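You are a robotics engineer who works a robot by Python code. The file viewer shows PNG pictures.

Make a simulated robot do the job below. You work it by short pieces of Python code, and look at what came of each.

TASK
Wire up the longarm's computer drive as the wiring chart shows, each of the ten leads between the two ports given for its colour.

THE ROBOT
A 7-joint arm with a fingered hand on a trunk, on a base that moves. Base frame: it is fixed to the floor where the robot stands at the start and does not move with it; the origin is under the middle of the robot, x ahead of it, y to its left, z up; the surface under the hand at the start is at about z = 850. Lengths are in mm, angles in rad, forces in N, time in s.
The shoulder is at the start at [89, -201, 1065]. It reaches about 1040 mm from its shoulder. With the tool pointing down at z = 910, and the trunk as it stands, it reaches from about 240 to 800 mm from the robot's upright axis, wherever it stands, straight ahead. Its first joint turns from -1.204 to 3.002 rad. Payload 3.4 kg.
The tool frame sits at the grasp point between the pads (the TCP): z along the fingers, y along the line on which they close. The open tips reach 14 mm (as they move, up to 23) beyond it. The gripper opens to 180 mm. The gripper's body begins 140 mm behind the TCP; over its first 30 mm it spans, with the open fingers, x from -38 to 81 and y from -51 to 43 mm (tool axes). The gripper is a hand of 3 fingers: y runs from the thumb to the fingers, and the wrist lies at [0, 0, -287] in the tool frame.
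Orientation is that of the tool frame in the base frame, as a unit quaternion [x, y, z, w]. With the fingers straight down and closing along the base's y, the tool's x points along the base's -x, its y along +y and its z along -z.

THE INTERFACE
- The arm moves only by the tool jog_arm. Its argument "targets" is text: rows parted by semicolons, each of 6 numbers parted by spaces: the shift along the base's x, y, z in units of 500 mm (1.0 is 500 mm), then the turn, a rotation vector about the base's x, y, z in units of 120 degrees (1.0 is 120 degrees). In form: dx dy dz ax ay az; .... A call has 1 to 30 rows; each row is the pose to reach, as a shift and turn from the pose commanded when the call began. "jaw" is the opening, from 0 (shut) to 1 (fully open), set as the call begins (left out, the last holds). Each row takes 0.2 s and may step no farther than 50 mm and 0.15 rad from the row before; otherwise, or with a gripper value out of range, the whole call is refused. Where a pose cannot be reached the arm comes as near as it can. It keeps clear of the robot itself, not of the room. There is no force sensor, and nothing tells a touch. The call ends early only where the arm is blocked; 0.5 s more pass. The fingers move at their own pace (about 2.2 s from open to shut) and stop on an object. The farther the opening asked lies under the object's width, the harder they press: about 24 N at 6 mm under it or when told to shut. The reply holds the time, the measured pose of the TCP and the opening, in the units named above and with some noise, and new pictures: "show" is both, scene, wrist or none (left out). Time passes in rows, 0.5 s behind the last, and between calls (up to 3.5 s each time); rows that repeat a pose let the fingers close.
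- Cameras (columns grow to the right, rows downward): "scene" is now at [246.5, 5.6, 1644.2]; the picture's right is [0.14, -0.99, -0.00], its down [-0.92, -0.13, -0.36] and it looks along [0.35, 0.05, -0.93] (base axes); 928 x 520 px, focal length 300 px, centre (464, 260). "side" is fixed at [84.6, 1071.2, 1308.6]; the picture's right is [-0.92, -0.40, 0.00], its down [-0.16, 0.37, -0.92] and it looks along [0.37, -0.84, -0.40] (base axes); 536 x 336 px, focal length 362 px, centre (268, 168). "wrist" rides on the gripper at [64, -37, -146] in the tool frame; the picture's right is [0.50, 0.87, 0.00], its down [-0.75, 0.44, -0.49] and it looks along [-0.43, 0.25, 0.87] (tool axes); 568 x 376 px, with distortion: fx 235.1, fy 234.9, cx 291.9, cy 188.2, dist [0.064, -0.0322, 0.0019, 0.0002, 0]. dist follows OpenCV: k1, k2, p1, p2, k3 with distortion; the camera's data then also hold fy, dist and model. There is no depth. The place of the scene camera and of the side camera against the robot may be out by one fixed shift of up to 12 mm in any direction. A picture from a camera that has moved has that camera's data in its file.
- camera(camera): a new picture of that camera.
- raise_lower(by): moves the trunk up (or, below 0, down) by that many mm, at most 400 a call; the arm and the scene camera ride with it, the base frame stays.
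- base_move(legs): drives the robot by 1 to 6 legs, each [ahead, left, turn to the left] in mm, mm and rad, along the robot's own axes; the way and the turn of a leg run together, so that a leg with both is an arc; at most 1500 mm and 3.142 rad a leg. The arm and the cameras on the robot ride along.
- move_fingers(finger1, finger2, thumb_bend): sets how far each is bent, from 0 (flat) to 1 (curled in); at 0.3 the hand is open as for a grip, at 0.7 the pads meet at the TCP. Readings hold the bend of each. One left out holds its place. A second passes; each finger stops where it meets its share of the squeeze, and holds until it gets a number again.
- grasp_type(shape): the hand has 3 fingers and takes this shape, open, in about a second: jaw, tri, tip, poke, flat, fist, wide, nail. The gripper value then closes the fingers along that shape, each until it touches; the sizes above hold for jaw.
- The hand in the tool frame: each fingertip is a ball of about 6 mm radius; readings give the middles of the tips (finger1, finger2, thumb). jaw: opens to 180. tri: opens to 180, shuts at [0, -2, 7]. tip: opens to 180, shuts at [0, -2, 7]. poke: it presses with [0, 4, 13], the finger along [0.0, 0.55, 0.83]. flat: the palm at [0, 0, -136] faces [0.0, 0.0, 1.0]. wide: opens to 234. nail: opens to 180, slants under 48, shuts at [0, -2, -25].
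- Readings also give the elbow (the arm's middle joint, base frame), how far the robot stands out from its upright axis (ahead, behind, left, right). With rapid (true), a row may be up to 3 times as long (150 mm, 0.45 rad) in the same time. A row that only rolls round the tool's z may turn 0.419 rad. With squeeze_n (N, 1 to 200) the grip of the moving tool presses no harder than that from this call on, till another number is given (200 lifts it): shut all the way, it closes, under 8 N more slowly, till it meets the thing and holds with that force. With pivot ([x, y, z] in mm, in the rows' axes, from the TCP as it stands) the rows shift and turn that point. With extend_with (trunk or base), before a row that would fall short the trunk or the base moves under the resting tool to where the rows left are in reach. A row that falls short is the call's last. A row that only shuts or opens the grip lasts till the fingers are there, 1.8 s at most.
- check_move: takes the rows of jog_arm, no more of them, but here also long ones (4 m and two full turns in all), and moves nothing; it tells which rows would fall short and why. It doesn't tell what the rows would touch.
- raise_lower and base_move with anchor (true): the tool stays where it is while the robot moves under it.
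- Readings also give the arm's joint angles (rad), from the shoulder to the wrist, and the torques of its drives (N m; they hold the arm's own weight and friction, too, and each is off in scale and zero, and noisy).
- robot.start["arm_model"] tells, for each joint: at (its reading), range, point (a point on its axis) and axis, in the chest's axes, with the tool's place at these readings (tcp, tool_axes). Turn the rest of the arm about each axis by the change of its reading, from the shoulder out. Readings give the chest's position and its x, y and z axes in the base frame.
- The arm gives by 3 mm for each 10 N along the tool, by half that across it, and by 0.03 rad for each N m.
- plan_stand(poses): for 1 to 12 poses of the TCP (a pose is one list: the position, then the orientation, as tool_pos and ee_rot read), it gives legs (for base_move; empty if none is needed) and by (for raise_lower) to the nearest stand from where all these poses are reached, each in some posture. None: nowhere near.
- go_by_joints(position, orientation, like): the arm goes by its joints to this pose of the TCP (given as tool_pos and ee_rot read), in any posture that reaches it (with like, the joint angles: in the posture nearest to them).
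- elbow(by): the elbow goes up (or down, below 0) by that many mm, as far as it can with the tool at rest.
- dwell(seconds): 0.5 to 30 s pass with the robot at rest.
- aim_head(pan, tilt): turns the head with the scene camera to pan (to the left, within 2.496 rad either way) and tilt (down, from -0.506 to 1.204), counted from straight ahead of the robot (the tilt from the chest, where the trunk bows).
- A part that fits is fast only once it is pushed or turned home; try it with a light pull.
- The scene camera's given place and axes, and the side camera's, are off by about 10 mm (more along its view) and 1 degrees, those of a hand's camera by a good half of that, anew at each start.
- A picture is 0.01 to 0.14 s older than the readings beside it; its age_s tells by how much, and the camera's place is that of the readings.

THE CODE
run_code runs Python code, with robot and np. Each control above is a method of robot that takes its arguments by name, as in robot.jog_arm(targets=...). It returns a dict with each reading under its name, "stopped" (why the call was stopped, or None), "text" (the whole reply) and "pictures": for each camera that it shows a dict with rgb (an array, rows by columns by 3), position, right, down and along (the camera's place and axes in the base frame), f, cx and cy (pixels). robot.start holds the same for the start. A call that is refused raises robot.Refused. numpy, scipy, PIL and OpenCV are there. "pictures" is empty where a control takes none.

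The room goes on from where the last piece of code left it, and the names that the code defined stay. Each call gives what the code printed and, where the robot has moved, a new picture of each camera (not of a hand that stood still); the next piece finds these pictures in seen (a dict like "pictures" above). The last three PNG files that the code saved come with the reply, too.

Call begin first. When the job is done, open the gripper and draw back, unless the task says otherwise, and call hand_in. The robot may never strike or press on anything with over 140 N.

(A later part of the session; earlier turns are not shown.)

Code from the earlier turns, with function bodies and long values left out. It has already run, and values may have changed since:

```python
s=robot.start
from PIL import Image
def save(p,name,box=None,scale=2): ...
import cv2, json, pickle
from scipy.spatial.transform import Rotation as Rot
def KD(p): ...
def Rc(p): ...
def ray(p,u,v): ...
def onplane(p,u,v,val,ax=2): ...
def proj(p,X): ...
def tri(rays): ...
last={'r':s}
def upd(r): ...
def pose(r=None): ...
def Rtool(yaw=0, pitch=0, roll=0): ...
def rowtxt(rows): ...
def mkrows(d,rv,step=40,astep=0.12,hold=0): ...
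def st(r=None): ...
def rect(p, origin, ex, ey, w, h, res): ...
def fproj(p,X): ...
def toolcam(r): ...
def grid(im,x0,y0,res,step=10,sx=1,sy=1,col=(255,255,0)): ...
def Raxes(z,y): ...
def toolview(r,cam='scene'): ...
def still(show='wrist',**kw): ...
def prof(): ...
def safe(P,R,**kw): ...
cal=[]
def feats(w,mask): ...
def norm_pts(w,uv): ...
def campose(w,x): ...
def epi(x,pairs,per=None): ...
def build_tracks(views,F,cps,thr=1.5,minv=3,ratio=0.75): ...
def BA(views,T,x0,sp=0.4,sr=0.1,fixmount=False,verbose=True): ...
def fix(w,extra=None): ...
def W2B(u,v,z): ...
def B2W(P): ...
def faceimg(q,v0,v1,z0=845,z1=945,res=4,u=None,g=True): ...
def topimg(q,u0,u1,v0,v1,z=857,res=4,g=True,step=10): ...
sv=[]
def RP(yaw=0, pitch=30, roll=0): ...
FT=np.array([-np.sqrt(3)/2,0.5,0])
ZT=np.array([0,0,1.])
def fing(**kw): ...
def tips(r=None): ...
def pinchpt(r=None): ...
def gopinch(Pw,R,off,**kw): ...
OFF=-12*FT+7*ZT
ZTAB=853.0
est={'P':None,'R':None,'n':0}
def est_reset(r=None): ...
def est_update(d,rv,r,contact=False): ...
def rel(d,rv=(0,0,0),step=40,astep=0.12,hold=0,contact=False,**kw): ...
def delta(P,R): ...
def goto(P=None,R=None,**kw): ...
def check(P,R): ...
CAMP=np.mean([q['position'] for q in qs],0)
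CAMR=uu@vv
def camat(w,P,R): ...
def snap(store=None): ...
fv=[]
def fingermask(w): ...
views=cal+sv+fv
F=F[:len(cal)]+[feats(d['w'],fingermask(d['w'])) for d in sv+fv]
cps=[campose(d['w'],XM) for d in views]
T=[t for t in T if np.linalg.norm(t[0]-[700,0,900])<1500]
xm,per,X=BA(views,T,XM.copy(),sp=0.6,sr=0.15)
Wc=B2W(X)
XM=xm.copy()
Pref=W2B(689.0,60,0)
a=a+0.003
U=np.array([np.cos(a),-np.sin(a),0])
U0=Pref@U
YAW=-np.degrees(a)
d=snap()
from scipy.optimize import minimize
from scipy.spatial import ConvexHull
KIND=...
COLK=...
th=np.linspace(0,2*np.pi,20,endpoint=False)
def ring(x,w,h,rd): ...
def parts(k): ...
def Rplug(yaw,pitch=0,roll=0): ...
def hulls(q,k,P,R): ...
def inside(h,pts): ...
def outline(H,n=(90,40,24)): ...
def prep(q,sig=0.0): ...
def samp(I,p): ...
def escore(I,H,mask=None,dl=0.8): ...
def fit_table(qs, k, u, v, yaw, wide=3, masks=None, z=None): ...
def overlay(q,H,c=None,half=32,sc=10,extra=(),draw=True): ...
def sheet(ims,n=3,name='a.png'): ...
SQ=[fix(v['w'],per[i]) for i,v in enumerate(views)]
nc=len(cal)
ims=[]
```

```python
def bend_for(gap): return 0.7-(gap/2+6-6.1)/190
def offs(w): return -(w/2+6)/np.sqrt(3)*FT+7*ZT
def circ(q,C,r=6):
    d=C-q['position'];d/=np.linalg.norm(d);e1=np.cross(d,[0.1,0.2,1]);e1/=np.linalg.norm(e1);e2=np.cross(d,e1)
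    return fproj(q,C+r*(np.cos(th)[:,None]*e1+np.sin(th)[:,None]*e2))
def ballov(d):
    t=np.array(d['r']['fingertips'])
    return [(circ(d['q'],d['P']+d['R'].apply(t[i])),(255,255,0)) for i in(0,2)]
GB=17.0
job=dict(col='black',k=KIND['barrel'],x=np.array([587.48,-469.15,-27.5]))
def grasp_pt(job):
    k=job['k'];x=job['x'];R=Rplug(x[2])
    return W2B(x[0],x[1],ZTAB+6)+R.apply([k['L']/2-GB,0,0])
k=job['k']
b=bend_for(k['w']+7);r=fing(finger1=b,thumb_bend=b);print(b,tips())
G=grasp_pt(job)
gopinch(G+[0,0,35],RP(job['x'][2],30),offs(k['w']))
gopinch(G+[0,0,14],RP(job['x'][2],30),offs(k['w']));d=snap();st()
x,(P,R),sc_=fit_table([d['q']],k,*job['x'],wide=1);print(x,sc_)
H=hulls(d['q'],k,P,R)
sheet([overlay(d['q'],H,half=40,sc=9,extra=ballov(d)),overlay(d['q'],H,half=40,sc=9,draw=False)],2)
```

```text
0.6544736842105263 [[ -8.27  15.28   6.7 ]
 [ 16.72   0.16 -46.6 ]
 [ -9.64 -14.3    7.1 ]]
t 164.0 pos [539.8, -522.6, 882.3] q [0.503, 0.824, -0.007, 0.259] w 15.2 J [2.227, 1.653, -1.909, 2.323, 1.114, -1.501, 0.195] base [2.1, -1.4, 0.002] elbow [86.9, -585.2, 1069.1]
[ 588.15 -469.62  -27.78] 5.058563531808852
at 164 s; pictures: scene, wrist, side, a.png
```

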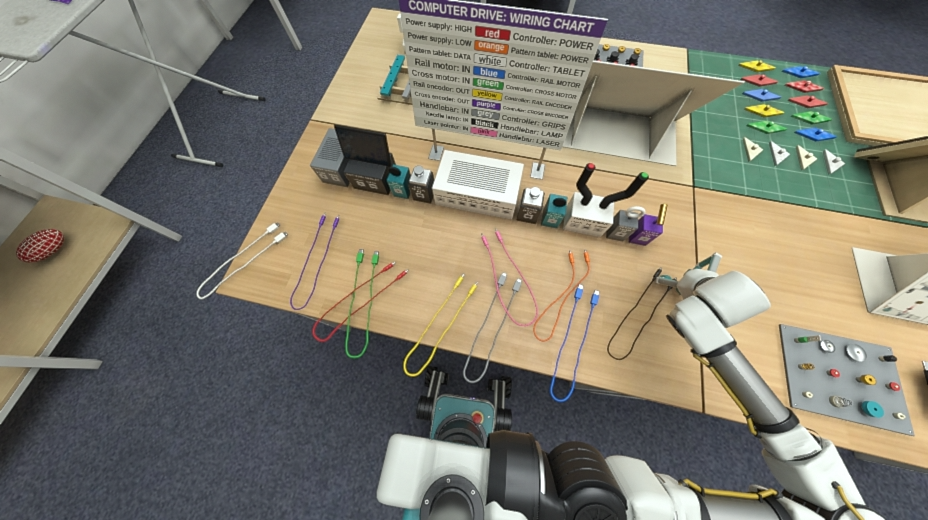

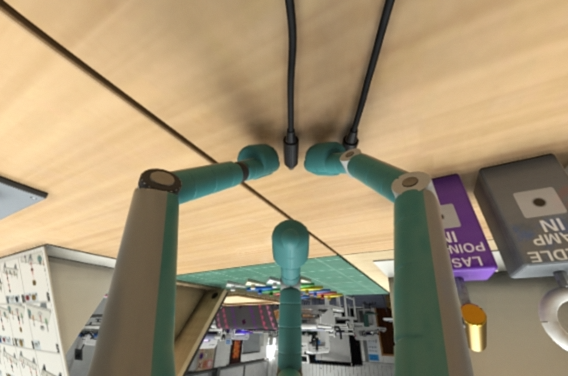

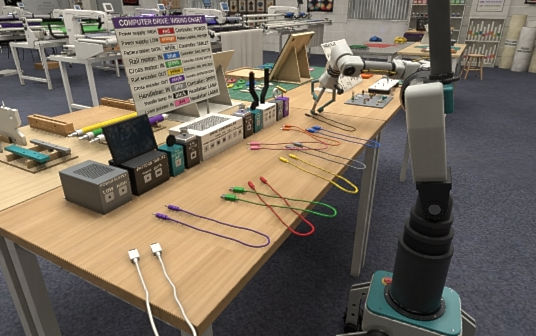

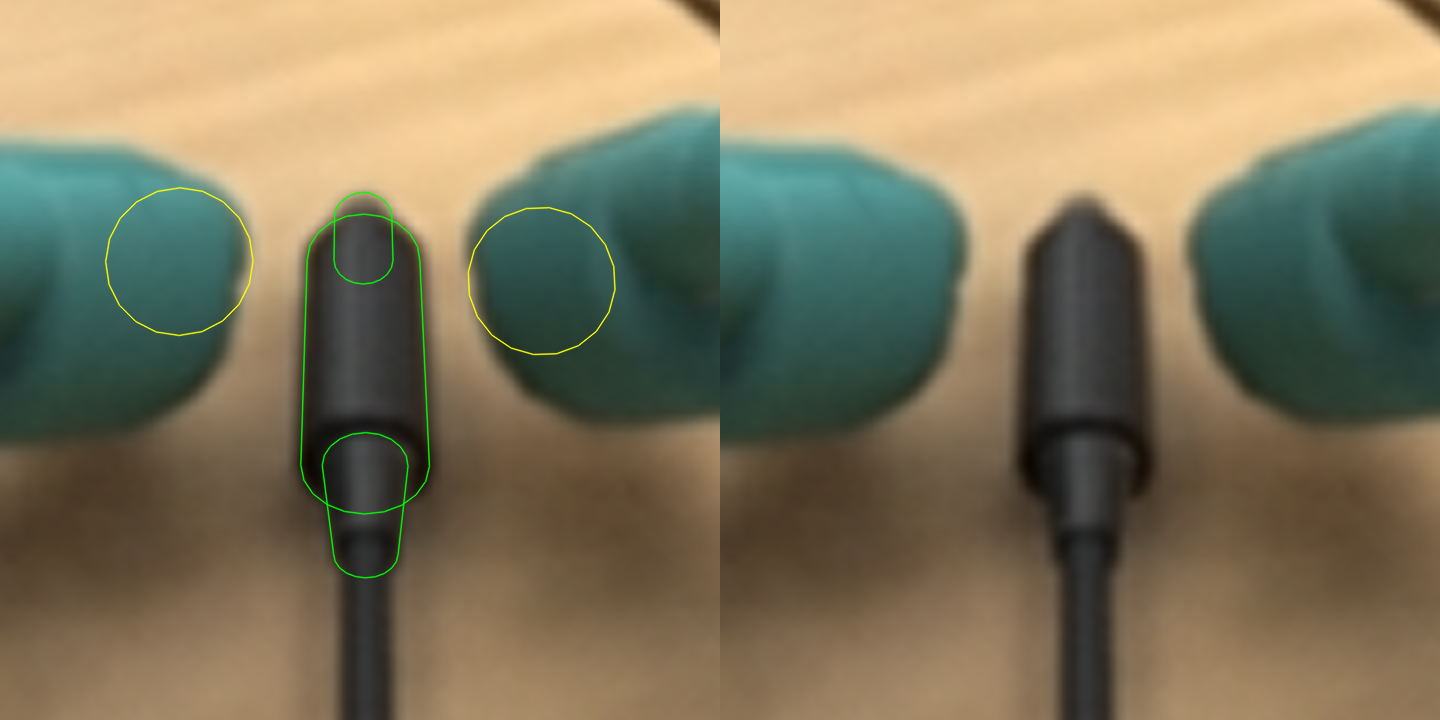

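```python
job['x']=(job['x']+x)/2;G=grasp_pt(job)
gopinch(G+[0,0,0.5],RP(job['x'][2],30),offs(k['w']),step=5,contact=True);print(last['r']['joint torques'],pinchpt())
d0=snap()
r=fing(finger1=0.7,thumb_bend=0.7);print(r['width'],r['bend'],tips())
d1=snap();print(last['r']['width'],tips(),last['r']['joint torques'])
rel([0,0,10],step=5);d2=snap();print(last['r']['width'],tips(),last['r']['joint torques'])
rel([0,0,25],step=8);d3=snap();print(last['r']['width'],tips(),last['r']['joint torques'])
x,(P,R),sc_=fit_table([d1['q']],k,*job['x'],wide=1);print(x,sc_)
H=hulls(d1['q'],k,P,R)
sheet([overlay(d['q'],H,c=(291,160),half=36,sc=9) for d in(d0,d1,d2,d3)],2)
```

```text
[7.47, -6.87, 7.83, 0.38, -1.57, 0.09, 0.01] [ 537.26 -521.02  858.45]
2.3 [0.67, 0.74, 0.69] [[ -5.8   11.55  11.7 ]
 [ 16.72   0.16 -46.6 ]
 [ -2.44  -5.63   6.  ]]
2.3 [[ -7.12  11.27  10.9 ]
 [ 16.72   0.16 -46.6 ]
 [ -3.17  -6.49   6.6 ]] [6.65, -4.72, 6.51, 0.13, -0.69, -0.5, -0.09]
2.8 [[-10.81   8.67  10.6 ]
 [ 16.72   0.16 -46.6 ]
 [ -4.04  -6.79   6.7 ]] [8.27, -6.96, 8.16, 0.46, -1.54, 0.0, 0.0]
2.8 [[-10.81   8.67  10.6 ]
 [ 16.72   0.16 -46.6 ]
 [ -4.04  -6.79   6.7 ]] [8.17, -7.3, 8.05, -0.02, -1.49, 0.03, -0.03]
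[ 587.76 -467.56  -26.66] 3.5736803939911823
at 170 s; pictures: scene, wrist, side, a.png
```

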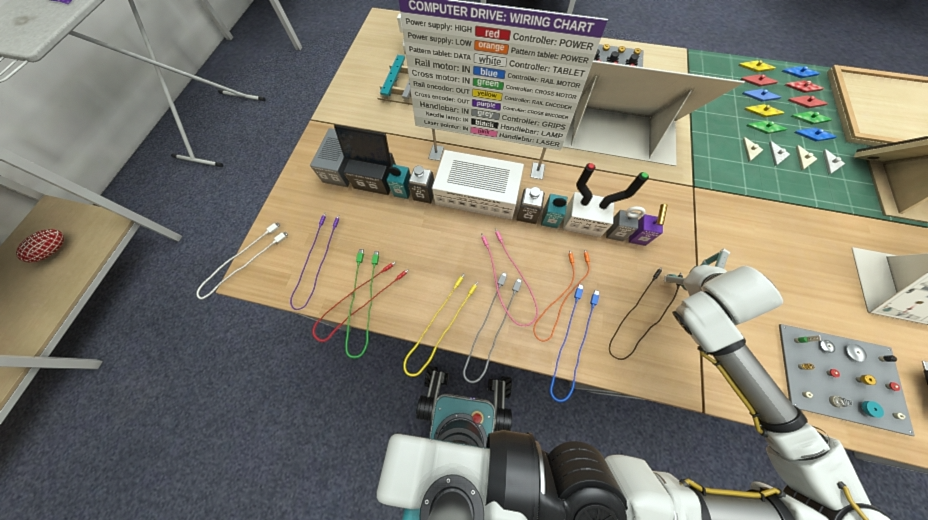

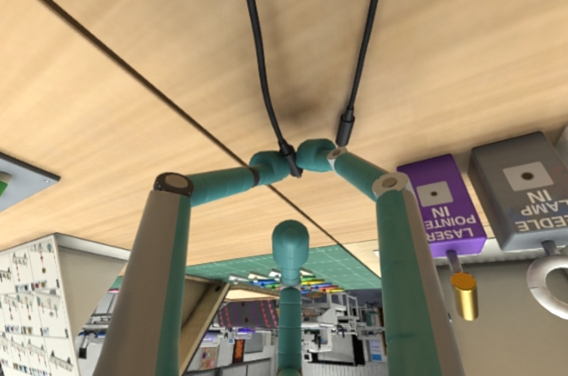

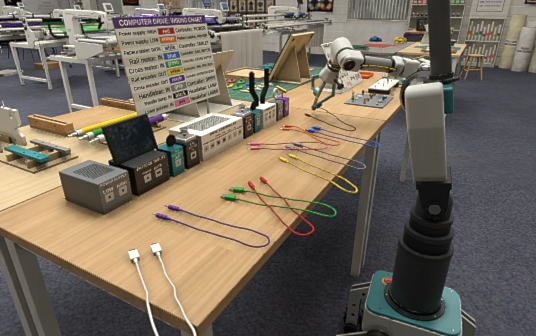

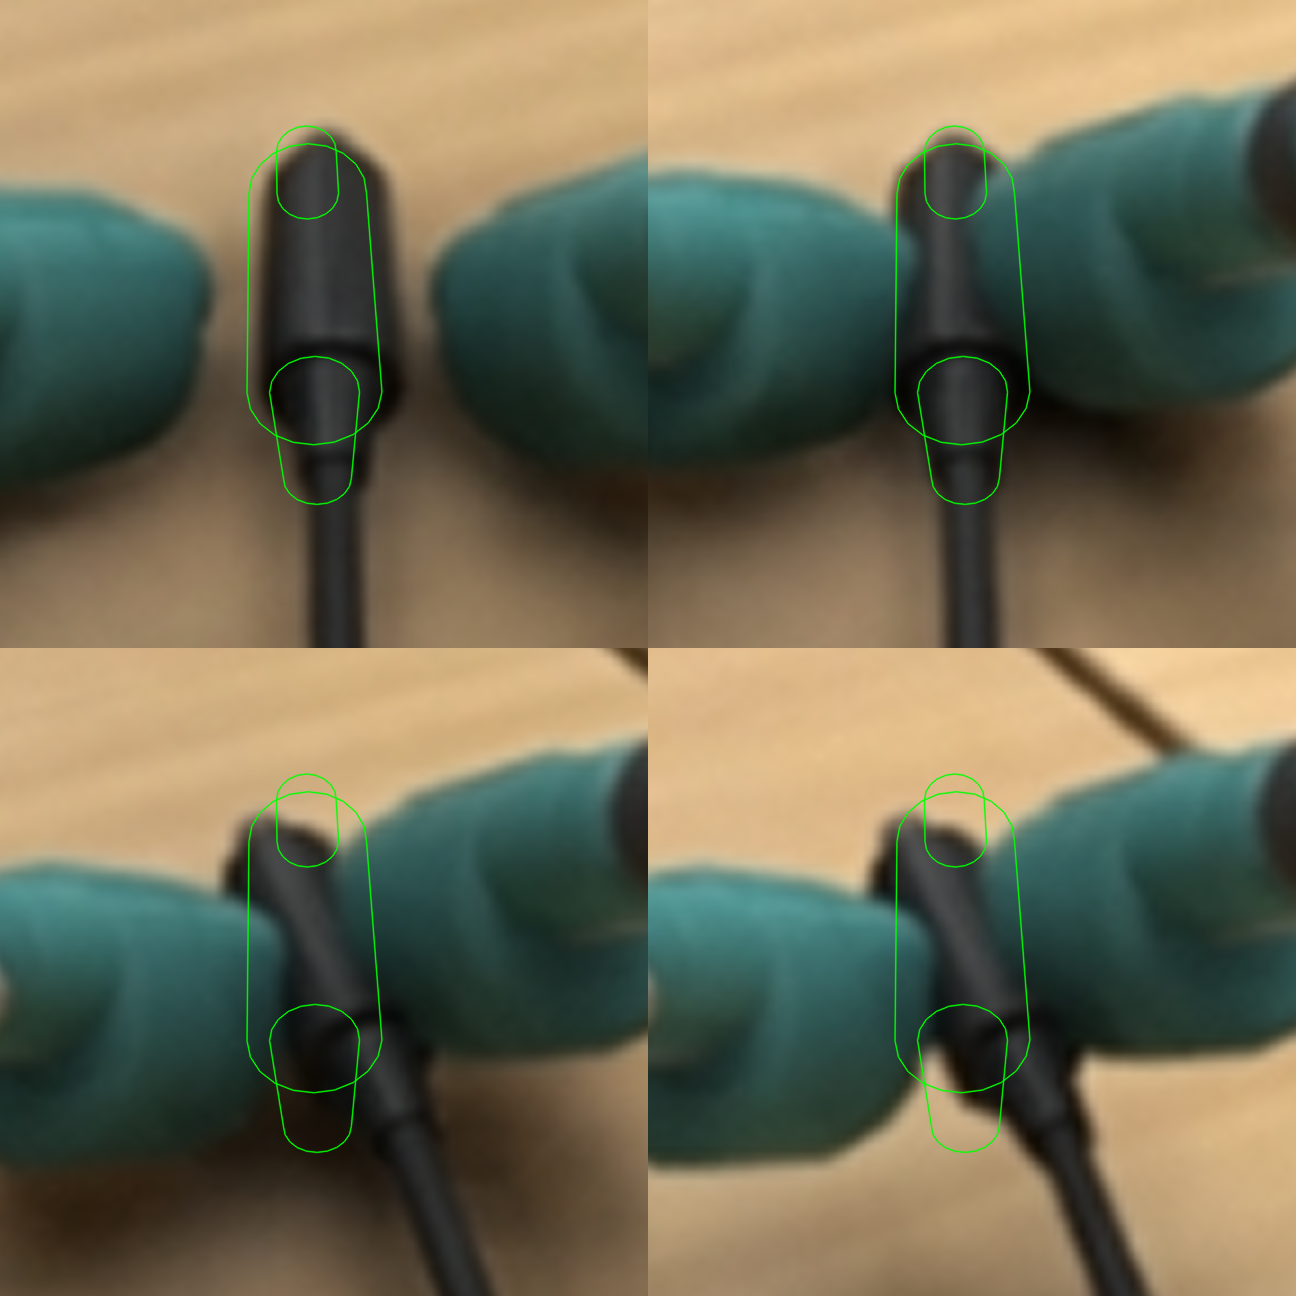

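```python
rel([0,0,-33.5],step=6,contact=True)
b=bend_for(k['w']+9);r=fing(finger1=b,thumb_bend=b);print(tips())
rel([0,0,13],step=6)
d=snap()
x,(P,R),sc_=fit_table([d['q']],k,*job['x'],wide=2);print(x,sc_)
H=hulls(d['q'],k,P,R)
sheet([overlay(d['q'],H,half=40,sc=9,extra=ballov(d)),overlay(d['q'],H,half=40,sc=9,draw=False)],2)
```

```text
[[-12.35  11.4   10.2 ]
 [ 16.72   0.16 -46.6 ]
 [-12.63 -20.88   9.4 ]]
[ 585.37 -470.5   -15.67] 4.918785439268427
at 175 s; pictures: scene, wrist, side, a.png
```

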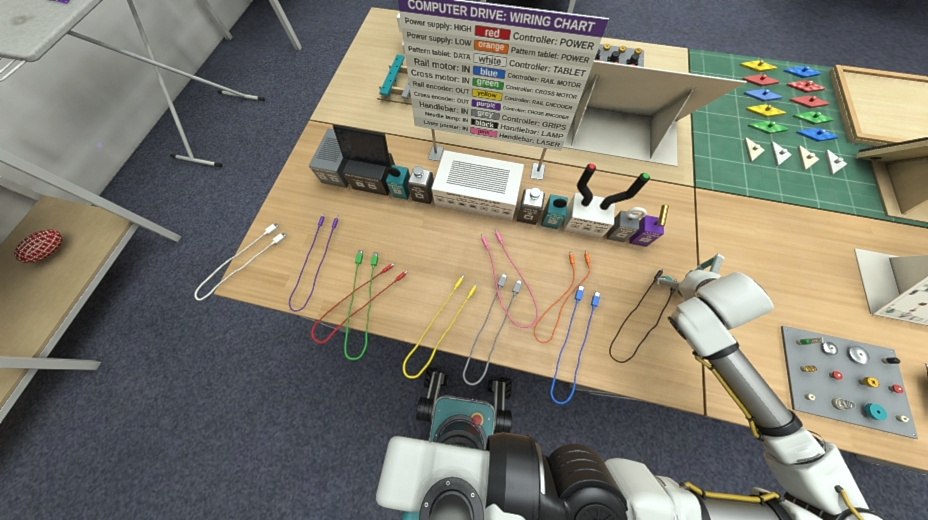

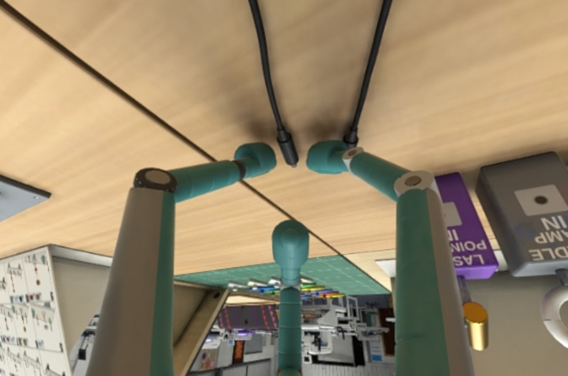

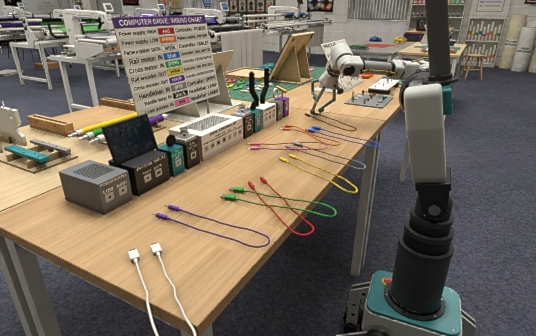

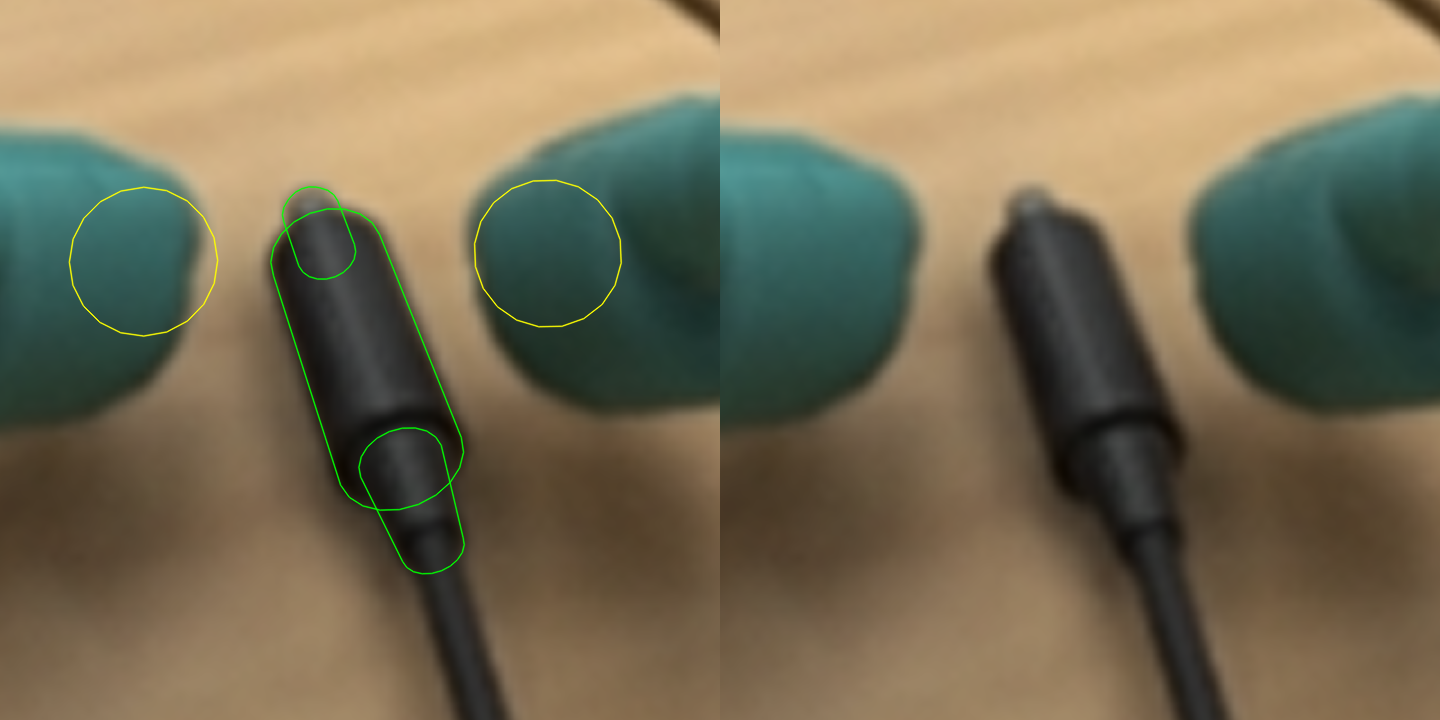

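```python
job['x']=x;G=grasp_pt(job)
b=bend_for(k['w']+6);r=fing(finger1=b,thumb_bend=b);print(tips()[[0,2]].tolist())
gopinch(G+[0,0,10],RP(job['x'][2],30),offs(k['w']));d=snap()
x,(P,R),sc_=fit_table([d['q']],k,*job['x'],wide=1);print(x,sc_)
job['x']=(job['x']+x)/2;G=grasp_pt(job)
gopinch(G+[0,0,1.2],RP(job['x'][2],30),offs(k['w']),step=4);print(last['r']['joint torques'],pinchpt())
ds=[snap()]
for b in (0.67,0.677,0.684):
    r=fing(finger1=b,thumb_bend=b);ds.append(snap());print(b,last['r']['width'],np.round(tips()[[0,2]],1).tolist(),last['r']['joint torques'])
rel([0,0,8],step=4);ds.append(snap());print(last['r']['width'],np.round(tips()[[0,2]],1).tolist())
rel([0,0,25],step=8);ds.append(snap());print(last['r']['width'],np.round(tips()[[0,2]],1).tolist())
x,(P,R),sc_=fit_table([ds[0]['q']],k,*job['x'],wide=1);print(x,sc_)
H=hulls(ds[0]['q'],k,P,R)
sheet([overlay(d['q'],H,c=(291,160),half=30,sc=8) for d in ds],3)
```

```text
[[-9.596598839415686, 14.778203230275508, 6.5], [-8.676794919243111, -15.428649646984562, 6.9]]
[ 584.92 -470.63  -16.19] 4.821108064872955
[6.29, -4.96, 7.88, 0.7, -1.54, 0.21, -0.03] [ 532.19 -521.84  859.95]
0.67 7.7 [[-7.5, 12.1, 7.5], [-7.0, -11.5, 7.0]] [6.74, -5.65, 7.92, 0.37, -1.45, 0.12, -0.04]
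0.677 7.7 [[-7.5, 12.1, 7.5], [-7.0, -11.5, 7.0]] [6.82, -5.58, 8.01, 0.4, -1.48, 0.14, -0.03]
0.684 2.9 [[-4.4, 8.6, 5.7], [-4.9, -8.1, 6.4]] [6.43, -5.81, 7.89, 0.31, -1.29, 0.03, -0.05]
4.1 [[-5.3, 10.1, 7.1], [-5.5, -9.5, 7.0]]
4.1 [[-5.3, 10.1, 7.1], [-5.5, -9.5, 7.0]]
[ 584.74 -470.43  -16.16] 4.984039595998498
at 185 s; pictures: scene, wrist, side, a.png
```

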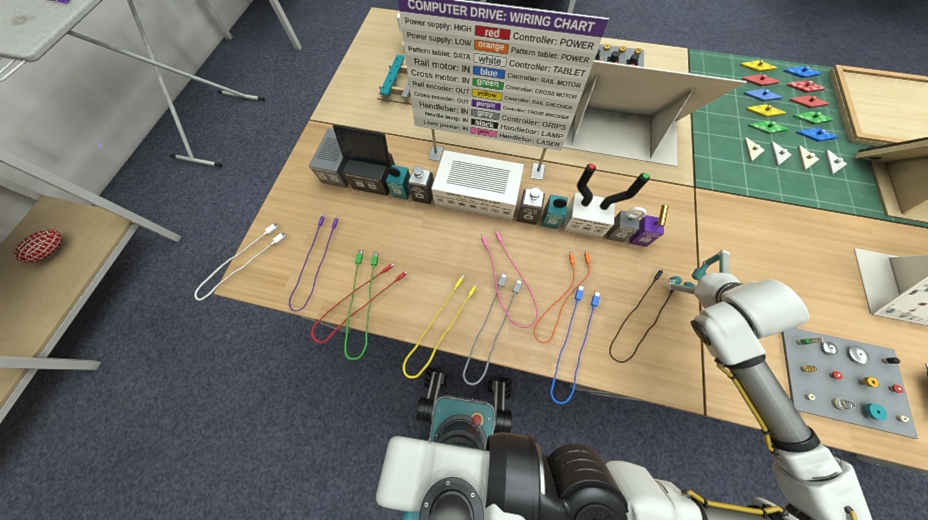

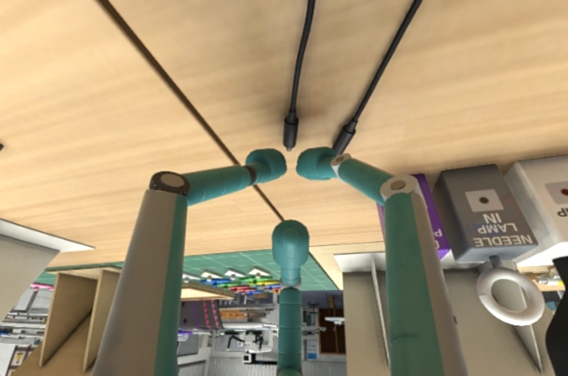

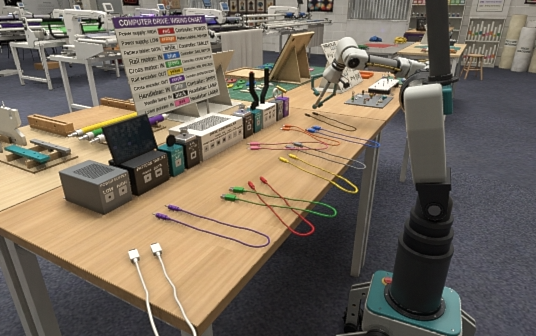

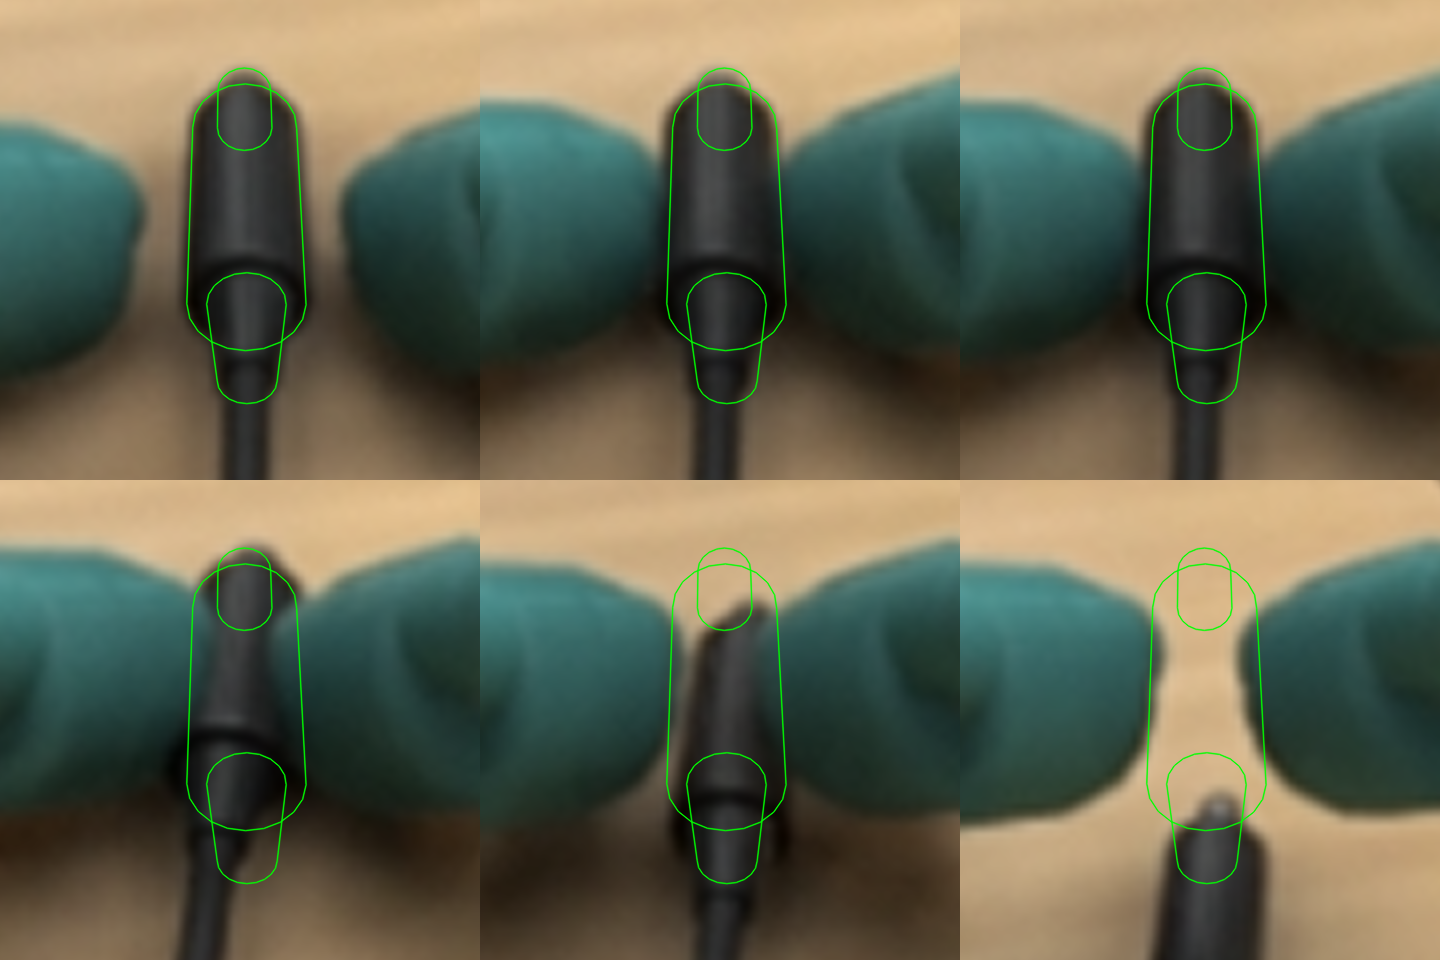

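```python
AM=s['arm_model']
def chain(r):
    q=np.array(r['joint angles'])-AM['at'];pts=np.array(AM['point'],float);ax=np.array(AM['axis'],float);tcp=np.array(AM['tcp'],float)
    for i in range(7):
        Rj=Rot.from_rotvec(ax[i]/np.linalg.norm(ax[i])*q[i])
        pts[i+1:]=pts[i]+Rj.apply(pts[i+1:]-pts[i]) if i<6 else pts[i+1:]
        if i<6: ax[i+1:]=Rj.apply(ax[i+1:])
        tcp=pts[i]+Rj.apply(tcp-pts[i])
    C=np.array(r['chest axes']).T;c=np.array(r['chest position'])
    return pts@C.T+c,ax@C.T,C@tcp+c
SIG=np.array([0.4,0.5,0.25,0.4,0.05,0.06,0.05])
def force(r,tau0,pt=None):
    pts,ax,tcp=chain(r); pt=pinchpt(r) if pt is None else pt
    J=np.cross(ax,(pt-pts)/1000)
    dt=np.array(r['joint torques'])-tau0
    A=np.vstack([-J/SIG[:,None],np.eye(3)/30]);b=np.r_[dt/SIG,np.zeros(3)]
    return B2W(np.linalg.lstsq(A,b,rcond=None)[0])
print(chain(last['r'])[2],pose()[0])
def locate(job,d,wide=1,avg=True):
    x,PR,sc_=fit_table([d['q']],job['k'],*job['x'],wide=wide);print('fit',x,round(sc_,2))
    job['x']=(job['x']+x)/2 if avg else x
    return PR
def tt(): return np.round(tips()[[0,2]],1).tolist()
b=bend_for(k['w']+6);r=fing(finger1=b,thumb_bend=b)
gopinch(G+[0,0,14],RP(job['x'][2],30),offs(k['w']));d=snap();locate(job,d,2,False);G=grasp_pt(job)
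gopinch(G+[0,0,10],RP(job['x'][2],30),offs(k['w']));d=snap();locate(job,d);G=grasp_pt(job)
gopinch(G+[0,0,2.5],RP(job['x'][2],30),offs(k['w']),step=4);ds=[snap()]
r=fing(finger1=0.667,thumb_bend=0.667);ds.append(snap());print(tt())
tau0=np.array(last['r']['joint torques'])
for i in range(7):
    r=rel([0,0,-0.7],contact=True);f=force(r,tau0);print(round(est['P'][2]+est['R'].apply(offs(k['w']))[2],1),pinchpt()[2].round(1),f,tt())
    if f[2]>2.5: break
ds.append(snap())
r=fing(finger1=0.686,thumb_bend=0.686);ds.append(snap());print(tt(),force(last['r'],tau0))
rel([0,0,8],step=4,contact=True);ds.append(snap());print(tt())
rel([0,0,25],step=8);ds.append(snap());print(tt())
P,R=locate(job,ds[0]);H=hulls(ds[0]['q'],k,P,R);H=hulls(ds[2]['q'],k,P,R)
sheet([overlay(d['q'],H,c=(291,160),half=30,sc=8) for d in ds],3)
```

```text
[ 533.07 -520.88  907.62] [ 536.5 -524.4  904.7]
fit [ 584.24 -470.52  -19.94] 4.88
fit [ 584.92 -471.05  -20.16] 4.84
[[-7.6, 12.7, 7.4], [-7.5, -13.4, 7.0]]
860.9 860.9 [-1.12  0.43  1.09] [[-7.6, 12.7, 7.4], [-7.5, -13.4, 7.0]]
860.2 860.7 [-1.14  0.48  0.89] [[-7.6, 12.7, 7.4], [-7.5, -13.4, 7.0]]
859.5 858.6 [-1.23  0.47  1.09] [[-7.6, 12.7, 7.4], [-7.5, -13.4, 7.0]]
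858.8 858.1 [-0.97  0.5   0.83] [[-7.6, 12.7, 7.4], [-7.5, -13.4, 7.0]]
858.1 858.1 [-1.21  0.55  1.22] [[-7.6, 12.7, 7.4], [-7.5, -13.4, 7.0]]
857.4 858.3 [-0.45 -0.38  4.12] [[-7.6, 12.7, 7.4], [-7.5, -13.4, 7.0]]
[[-8.5, 5.5, 8.1], [-9.3, -16.5, 7.4]] [2.1  0.55 6.39]
[[-12.5, -1.3, 6.9], [-5.5, -10.0, 8.3]]
[[-12.5, -1.3, 6.9], [-5.5, -10.0, 8.3]]
fit [ 585.64 -471.02  -20.01] 5.06
at 201 s; pictures: scene, wrist, side, a.png
```

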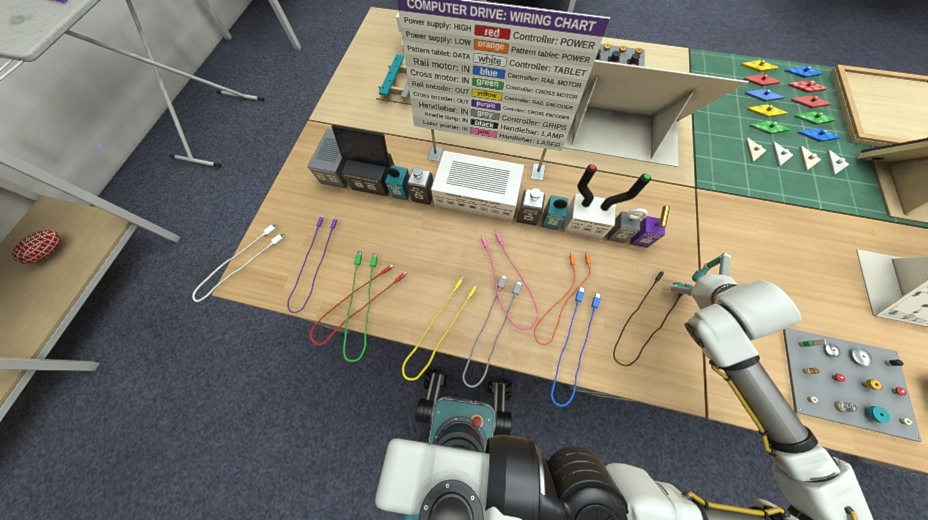

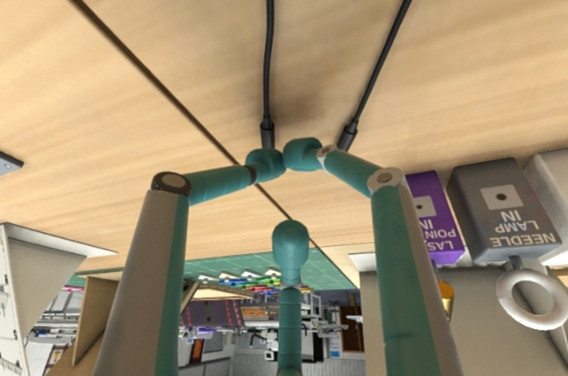

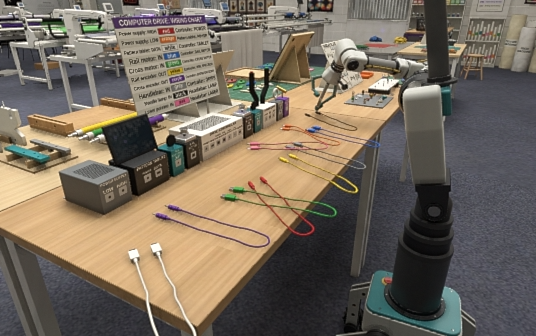

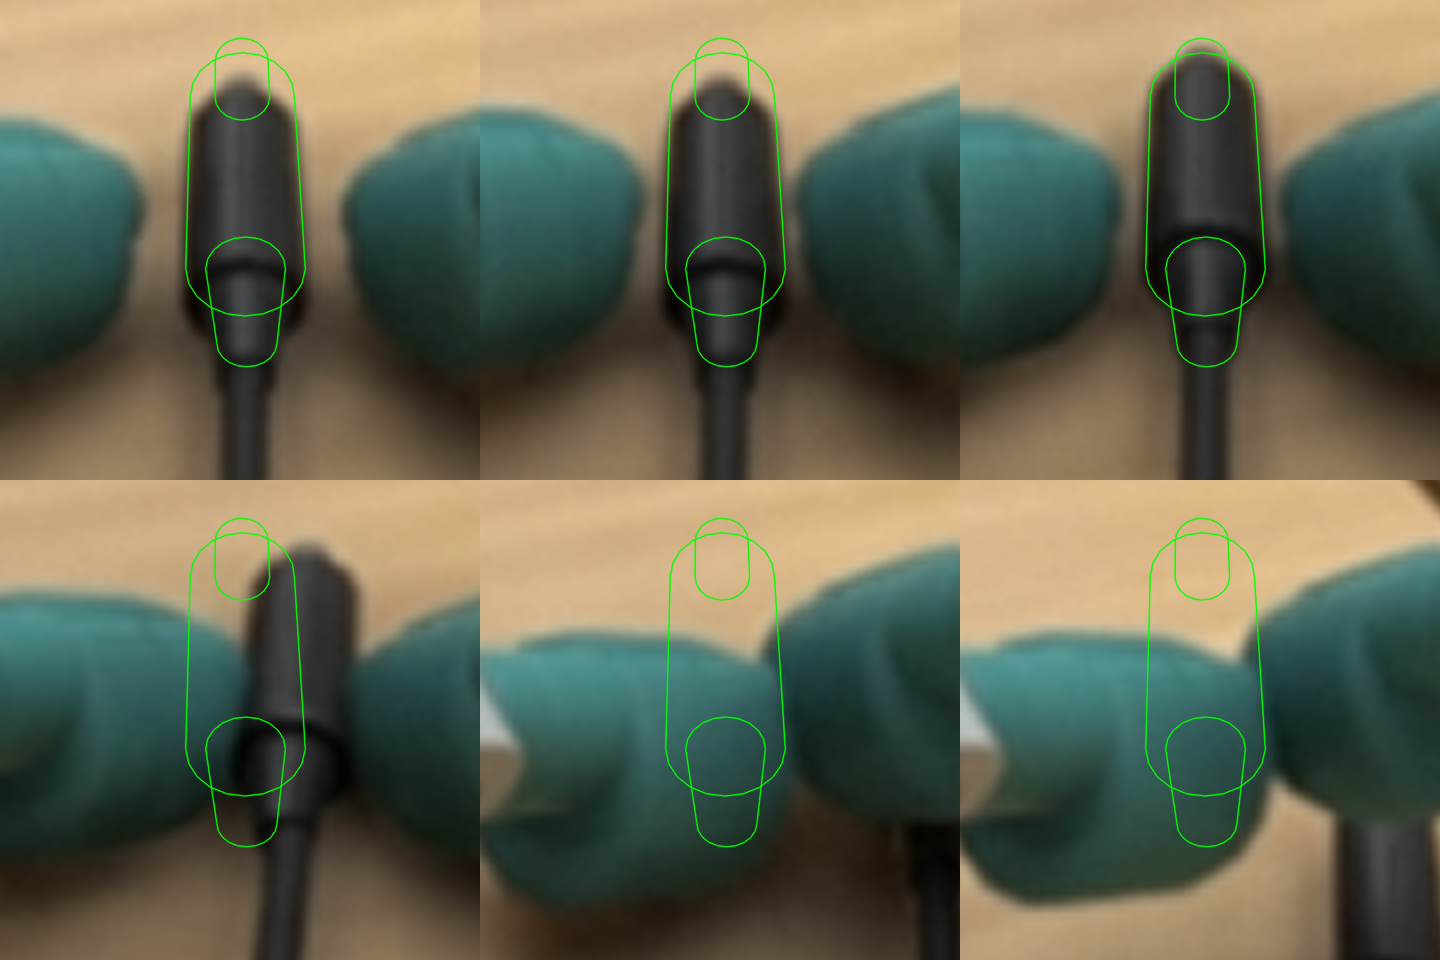

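```python
rel([0,0,20])
r=fing(finger1=0.62,thumb_bend=0.58);print(r['fingertips'])
ims=[]
for b in (0.69,0.70,0.71,0.72,0.73,0.74):
    r=fing(finger1=b);r=still('wrist');print(b,r['bend'],r['fingertips'])
for bt in (0.60,0.62,0.64):
    r=fing(thumb_bend=bt);print(bt,r['fingertips'][2])
r=fing(finger1=0.66,thumb_bend=0.6)
r=fing(finger1=0.715,thumb_bend=0.645);d=snap();t=np.array(d['r']['fingertips']);print(t)
c=(t[0]+t[2])/2
def RQ(yaw=0,pitch=30,roll=0,psi=10):
    # psi: angle of the plug's direction from the tool's -x towards +y
    return Rot.from_euler('z',yaw+YAW,degrees=True)*Rot.from_euler('x',roll,degrees=True)*Rot.from_euler('y',-pitch,degrees=True)*Rot.from_euler('z',-psi,degrees=True)*Rot.from_quat([0,1,0,0])
for pitch,psi in[(30,8),(20,8),(15,8)]:
    Rin=RQ(0,pitch,0,psi).inv()*Rplug(0);Pin=c+Rin.apply([GB,0,-0.75])
    H=hulls(d['q'],k,d['P']+d['R'].apply(Pin),d['R']*Rin)
    ims.append(overlay(d['q'],H,c=(283,165),half=40,sc=6,extra=ballov(d)))
sheet(ims)
```

```text
[[21.2, 11.7, 7.6], [-14.4, 8.5, -46.6], [-0.3, -34.8, 7.0]]
0.69 [0.69, 0.74, 0.57] [[8.2, 4.6, 6.5], [-14.4, 8.5, -46.6], [-0.3, -34.8, 7.0]]
0.7 [0.7, 0.74, 0.57] [[5.3, 2.8, 6.8], [-14.4, 8.5, -46.6], [-0.3, -34.8, 7.0]]
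0.71 [0.71, 0.74, 0.57] [[3.1, 2.9, 6.4], [-14.4, 8.5, -46.6], [-0.3, -34.8, 7.0]]
0.72 [0.72, 0.74, 0.57] [[0.8, 0.4, 4.4], [-14.4, 8.5, -46.6], [-0.3, -34.8, 7.0]]
0.73 [0.73, 0.74, 0.57] [[-1.7, -0.5, 2.3], [-14.4, 8.5, -46.6], [-0.3, -34.8, 7.0]]
0.74 [0.74, 0.74, 0.57] [[-4.7, -2.3, 0.6], [-14.4, 8.5, -46.6], [-0.3, -34.8, 7.0]]
0.6 [0.1, -29.4, 7.0]
0.62 [0.1, -25.6, 7.1]
0.64 [0.2, -20.0, 7.6]
[[  2.5   2.7   4.9]
 [-14.4   8.5 -46.6]
 [  0.  -19.2   6.7]]
at 215 s; pictures: scene, wrist, side, a.png
```

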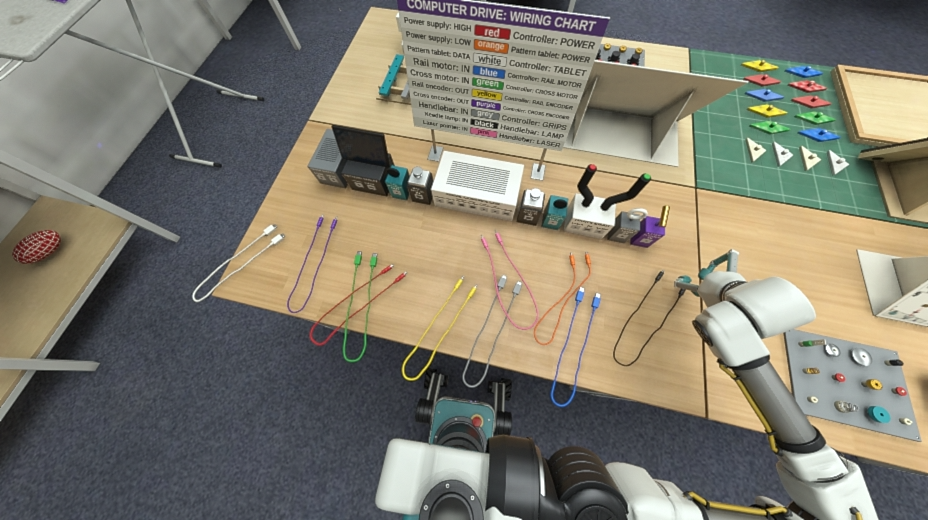

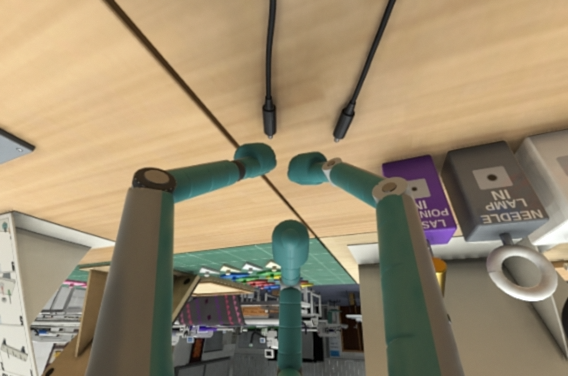

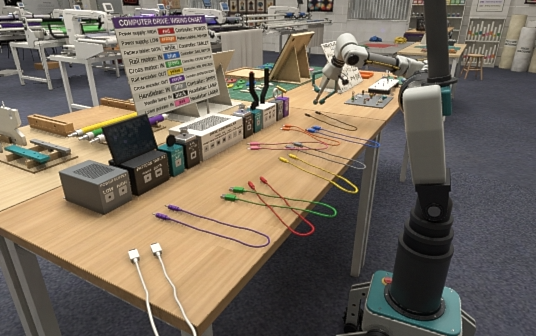

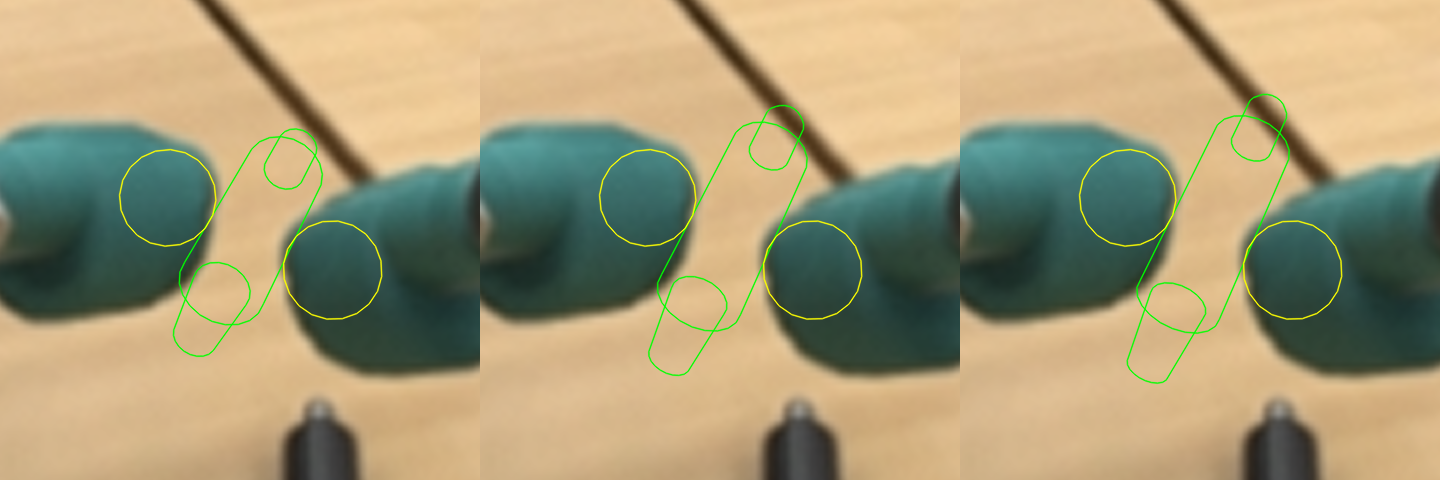

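```python
F1=np.array([5.5,3.2,7.0]);PITCH=32
def geom(w,gap=0.0):
    D=w+12;yt=3.2-np.sqrt(D*D-5.5**2);T=np.array([0,yt,7.]);dr=(T-F1)/D
    return F1+dr*(w/2+6+gap),np.degrees(np.arcsin(5.5/D)),yt
def tb(y): return 0.6+(y+29.4)/225.   # thumb bend for its tip's y
def ft(): return [last['r']['fingertips'][i] for i in(0,2)]
def approach(job,first=True):
    k=job['k'];off,psi,yt=geom(k['w'],1.3)
    R_=lambda:RQ(job['x'][2],PITCH,0,psi)
    fing(finger1=0.67,thumb_bend=tb(yt-9));fing(finger1=0.70,thumb_bend=tb(yt-4));print(ft())
    gopinch(grasp_pt(job)+[0,0,30],R_(),off);d=snap();locate(job,d,4,False)
    gopinch(grasp_pt(job)+[0,0,13],R_(),off);d=snap();PR=locate(job,d,1,False)
    gopinch(grasp_pt(job)+[0,0,11],R_(),off)
    return d,PR
def touchdown(job):
    k=job['k'];off,psi,yt=geom(k['w'],1.3)
    gopinch(grasp_pt(job)+[0,0,3],None or RQ(job['x'][2],PITCH,0,psi),off,step=4)
    rel([0,0,-0.6]);r=rel([0,0,-0.6],contact=True);tau0=np.array(r['joint torques'])
    for i in range(10):
        r=rel([0,0,-0.5],contact=True);f=force(r,tau0);zz=est['P'][2]+est['R'].apply(off)[2]
        print('  z %.1f'%zz,f)
        if f[2]>1.6: break
    else: raise RuntimeError('no touch')
    return zz,f[2]
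job['x']=np.array([585.5,-476,-22.])
d,PR=approach(job);st()
sheet([overlay(d['q'],hulls(d['q'],k,*PR),half=40,sc=9,extra=ballov(d))],1)
```

```text
[[4.4, 2.3, 6.0], [-0.2, -22.7, 7.8]]
fit [ 592.31 -483.65  -24.76] 3.39
fit [ 599.71 -484.31  -14.58] 3.13
t 220.4 pos [551.2, -530.0, 878.6] q [0.283, 0.919, -0.015, 0.274] w 10.8 J [2.047, 1.719, -1.71, 2.293, 1.159, -1.347, -0.368] base [2.1, -1.4, 0.002] elbow [64.0, -586.3, 1058.0]
at 220 s; pictures: scene, wrist, side, a.png
```

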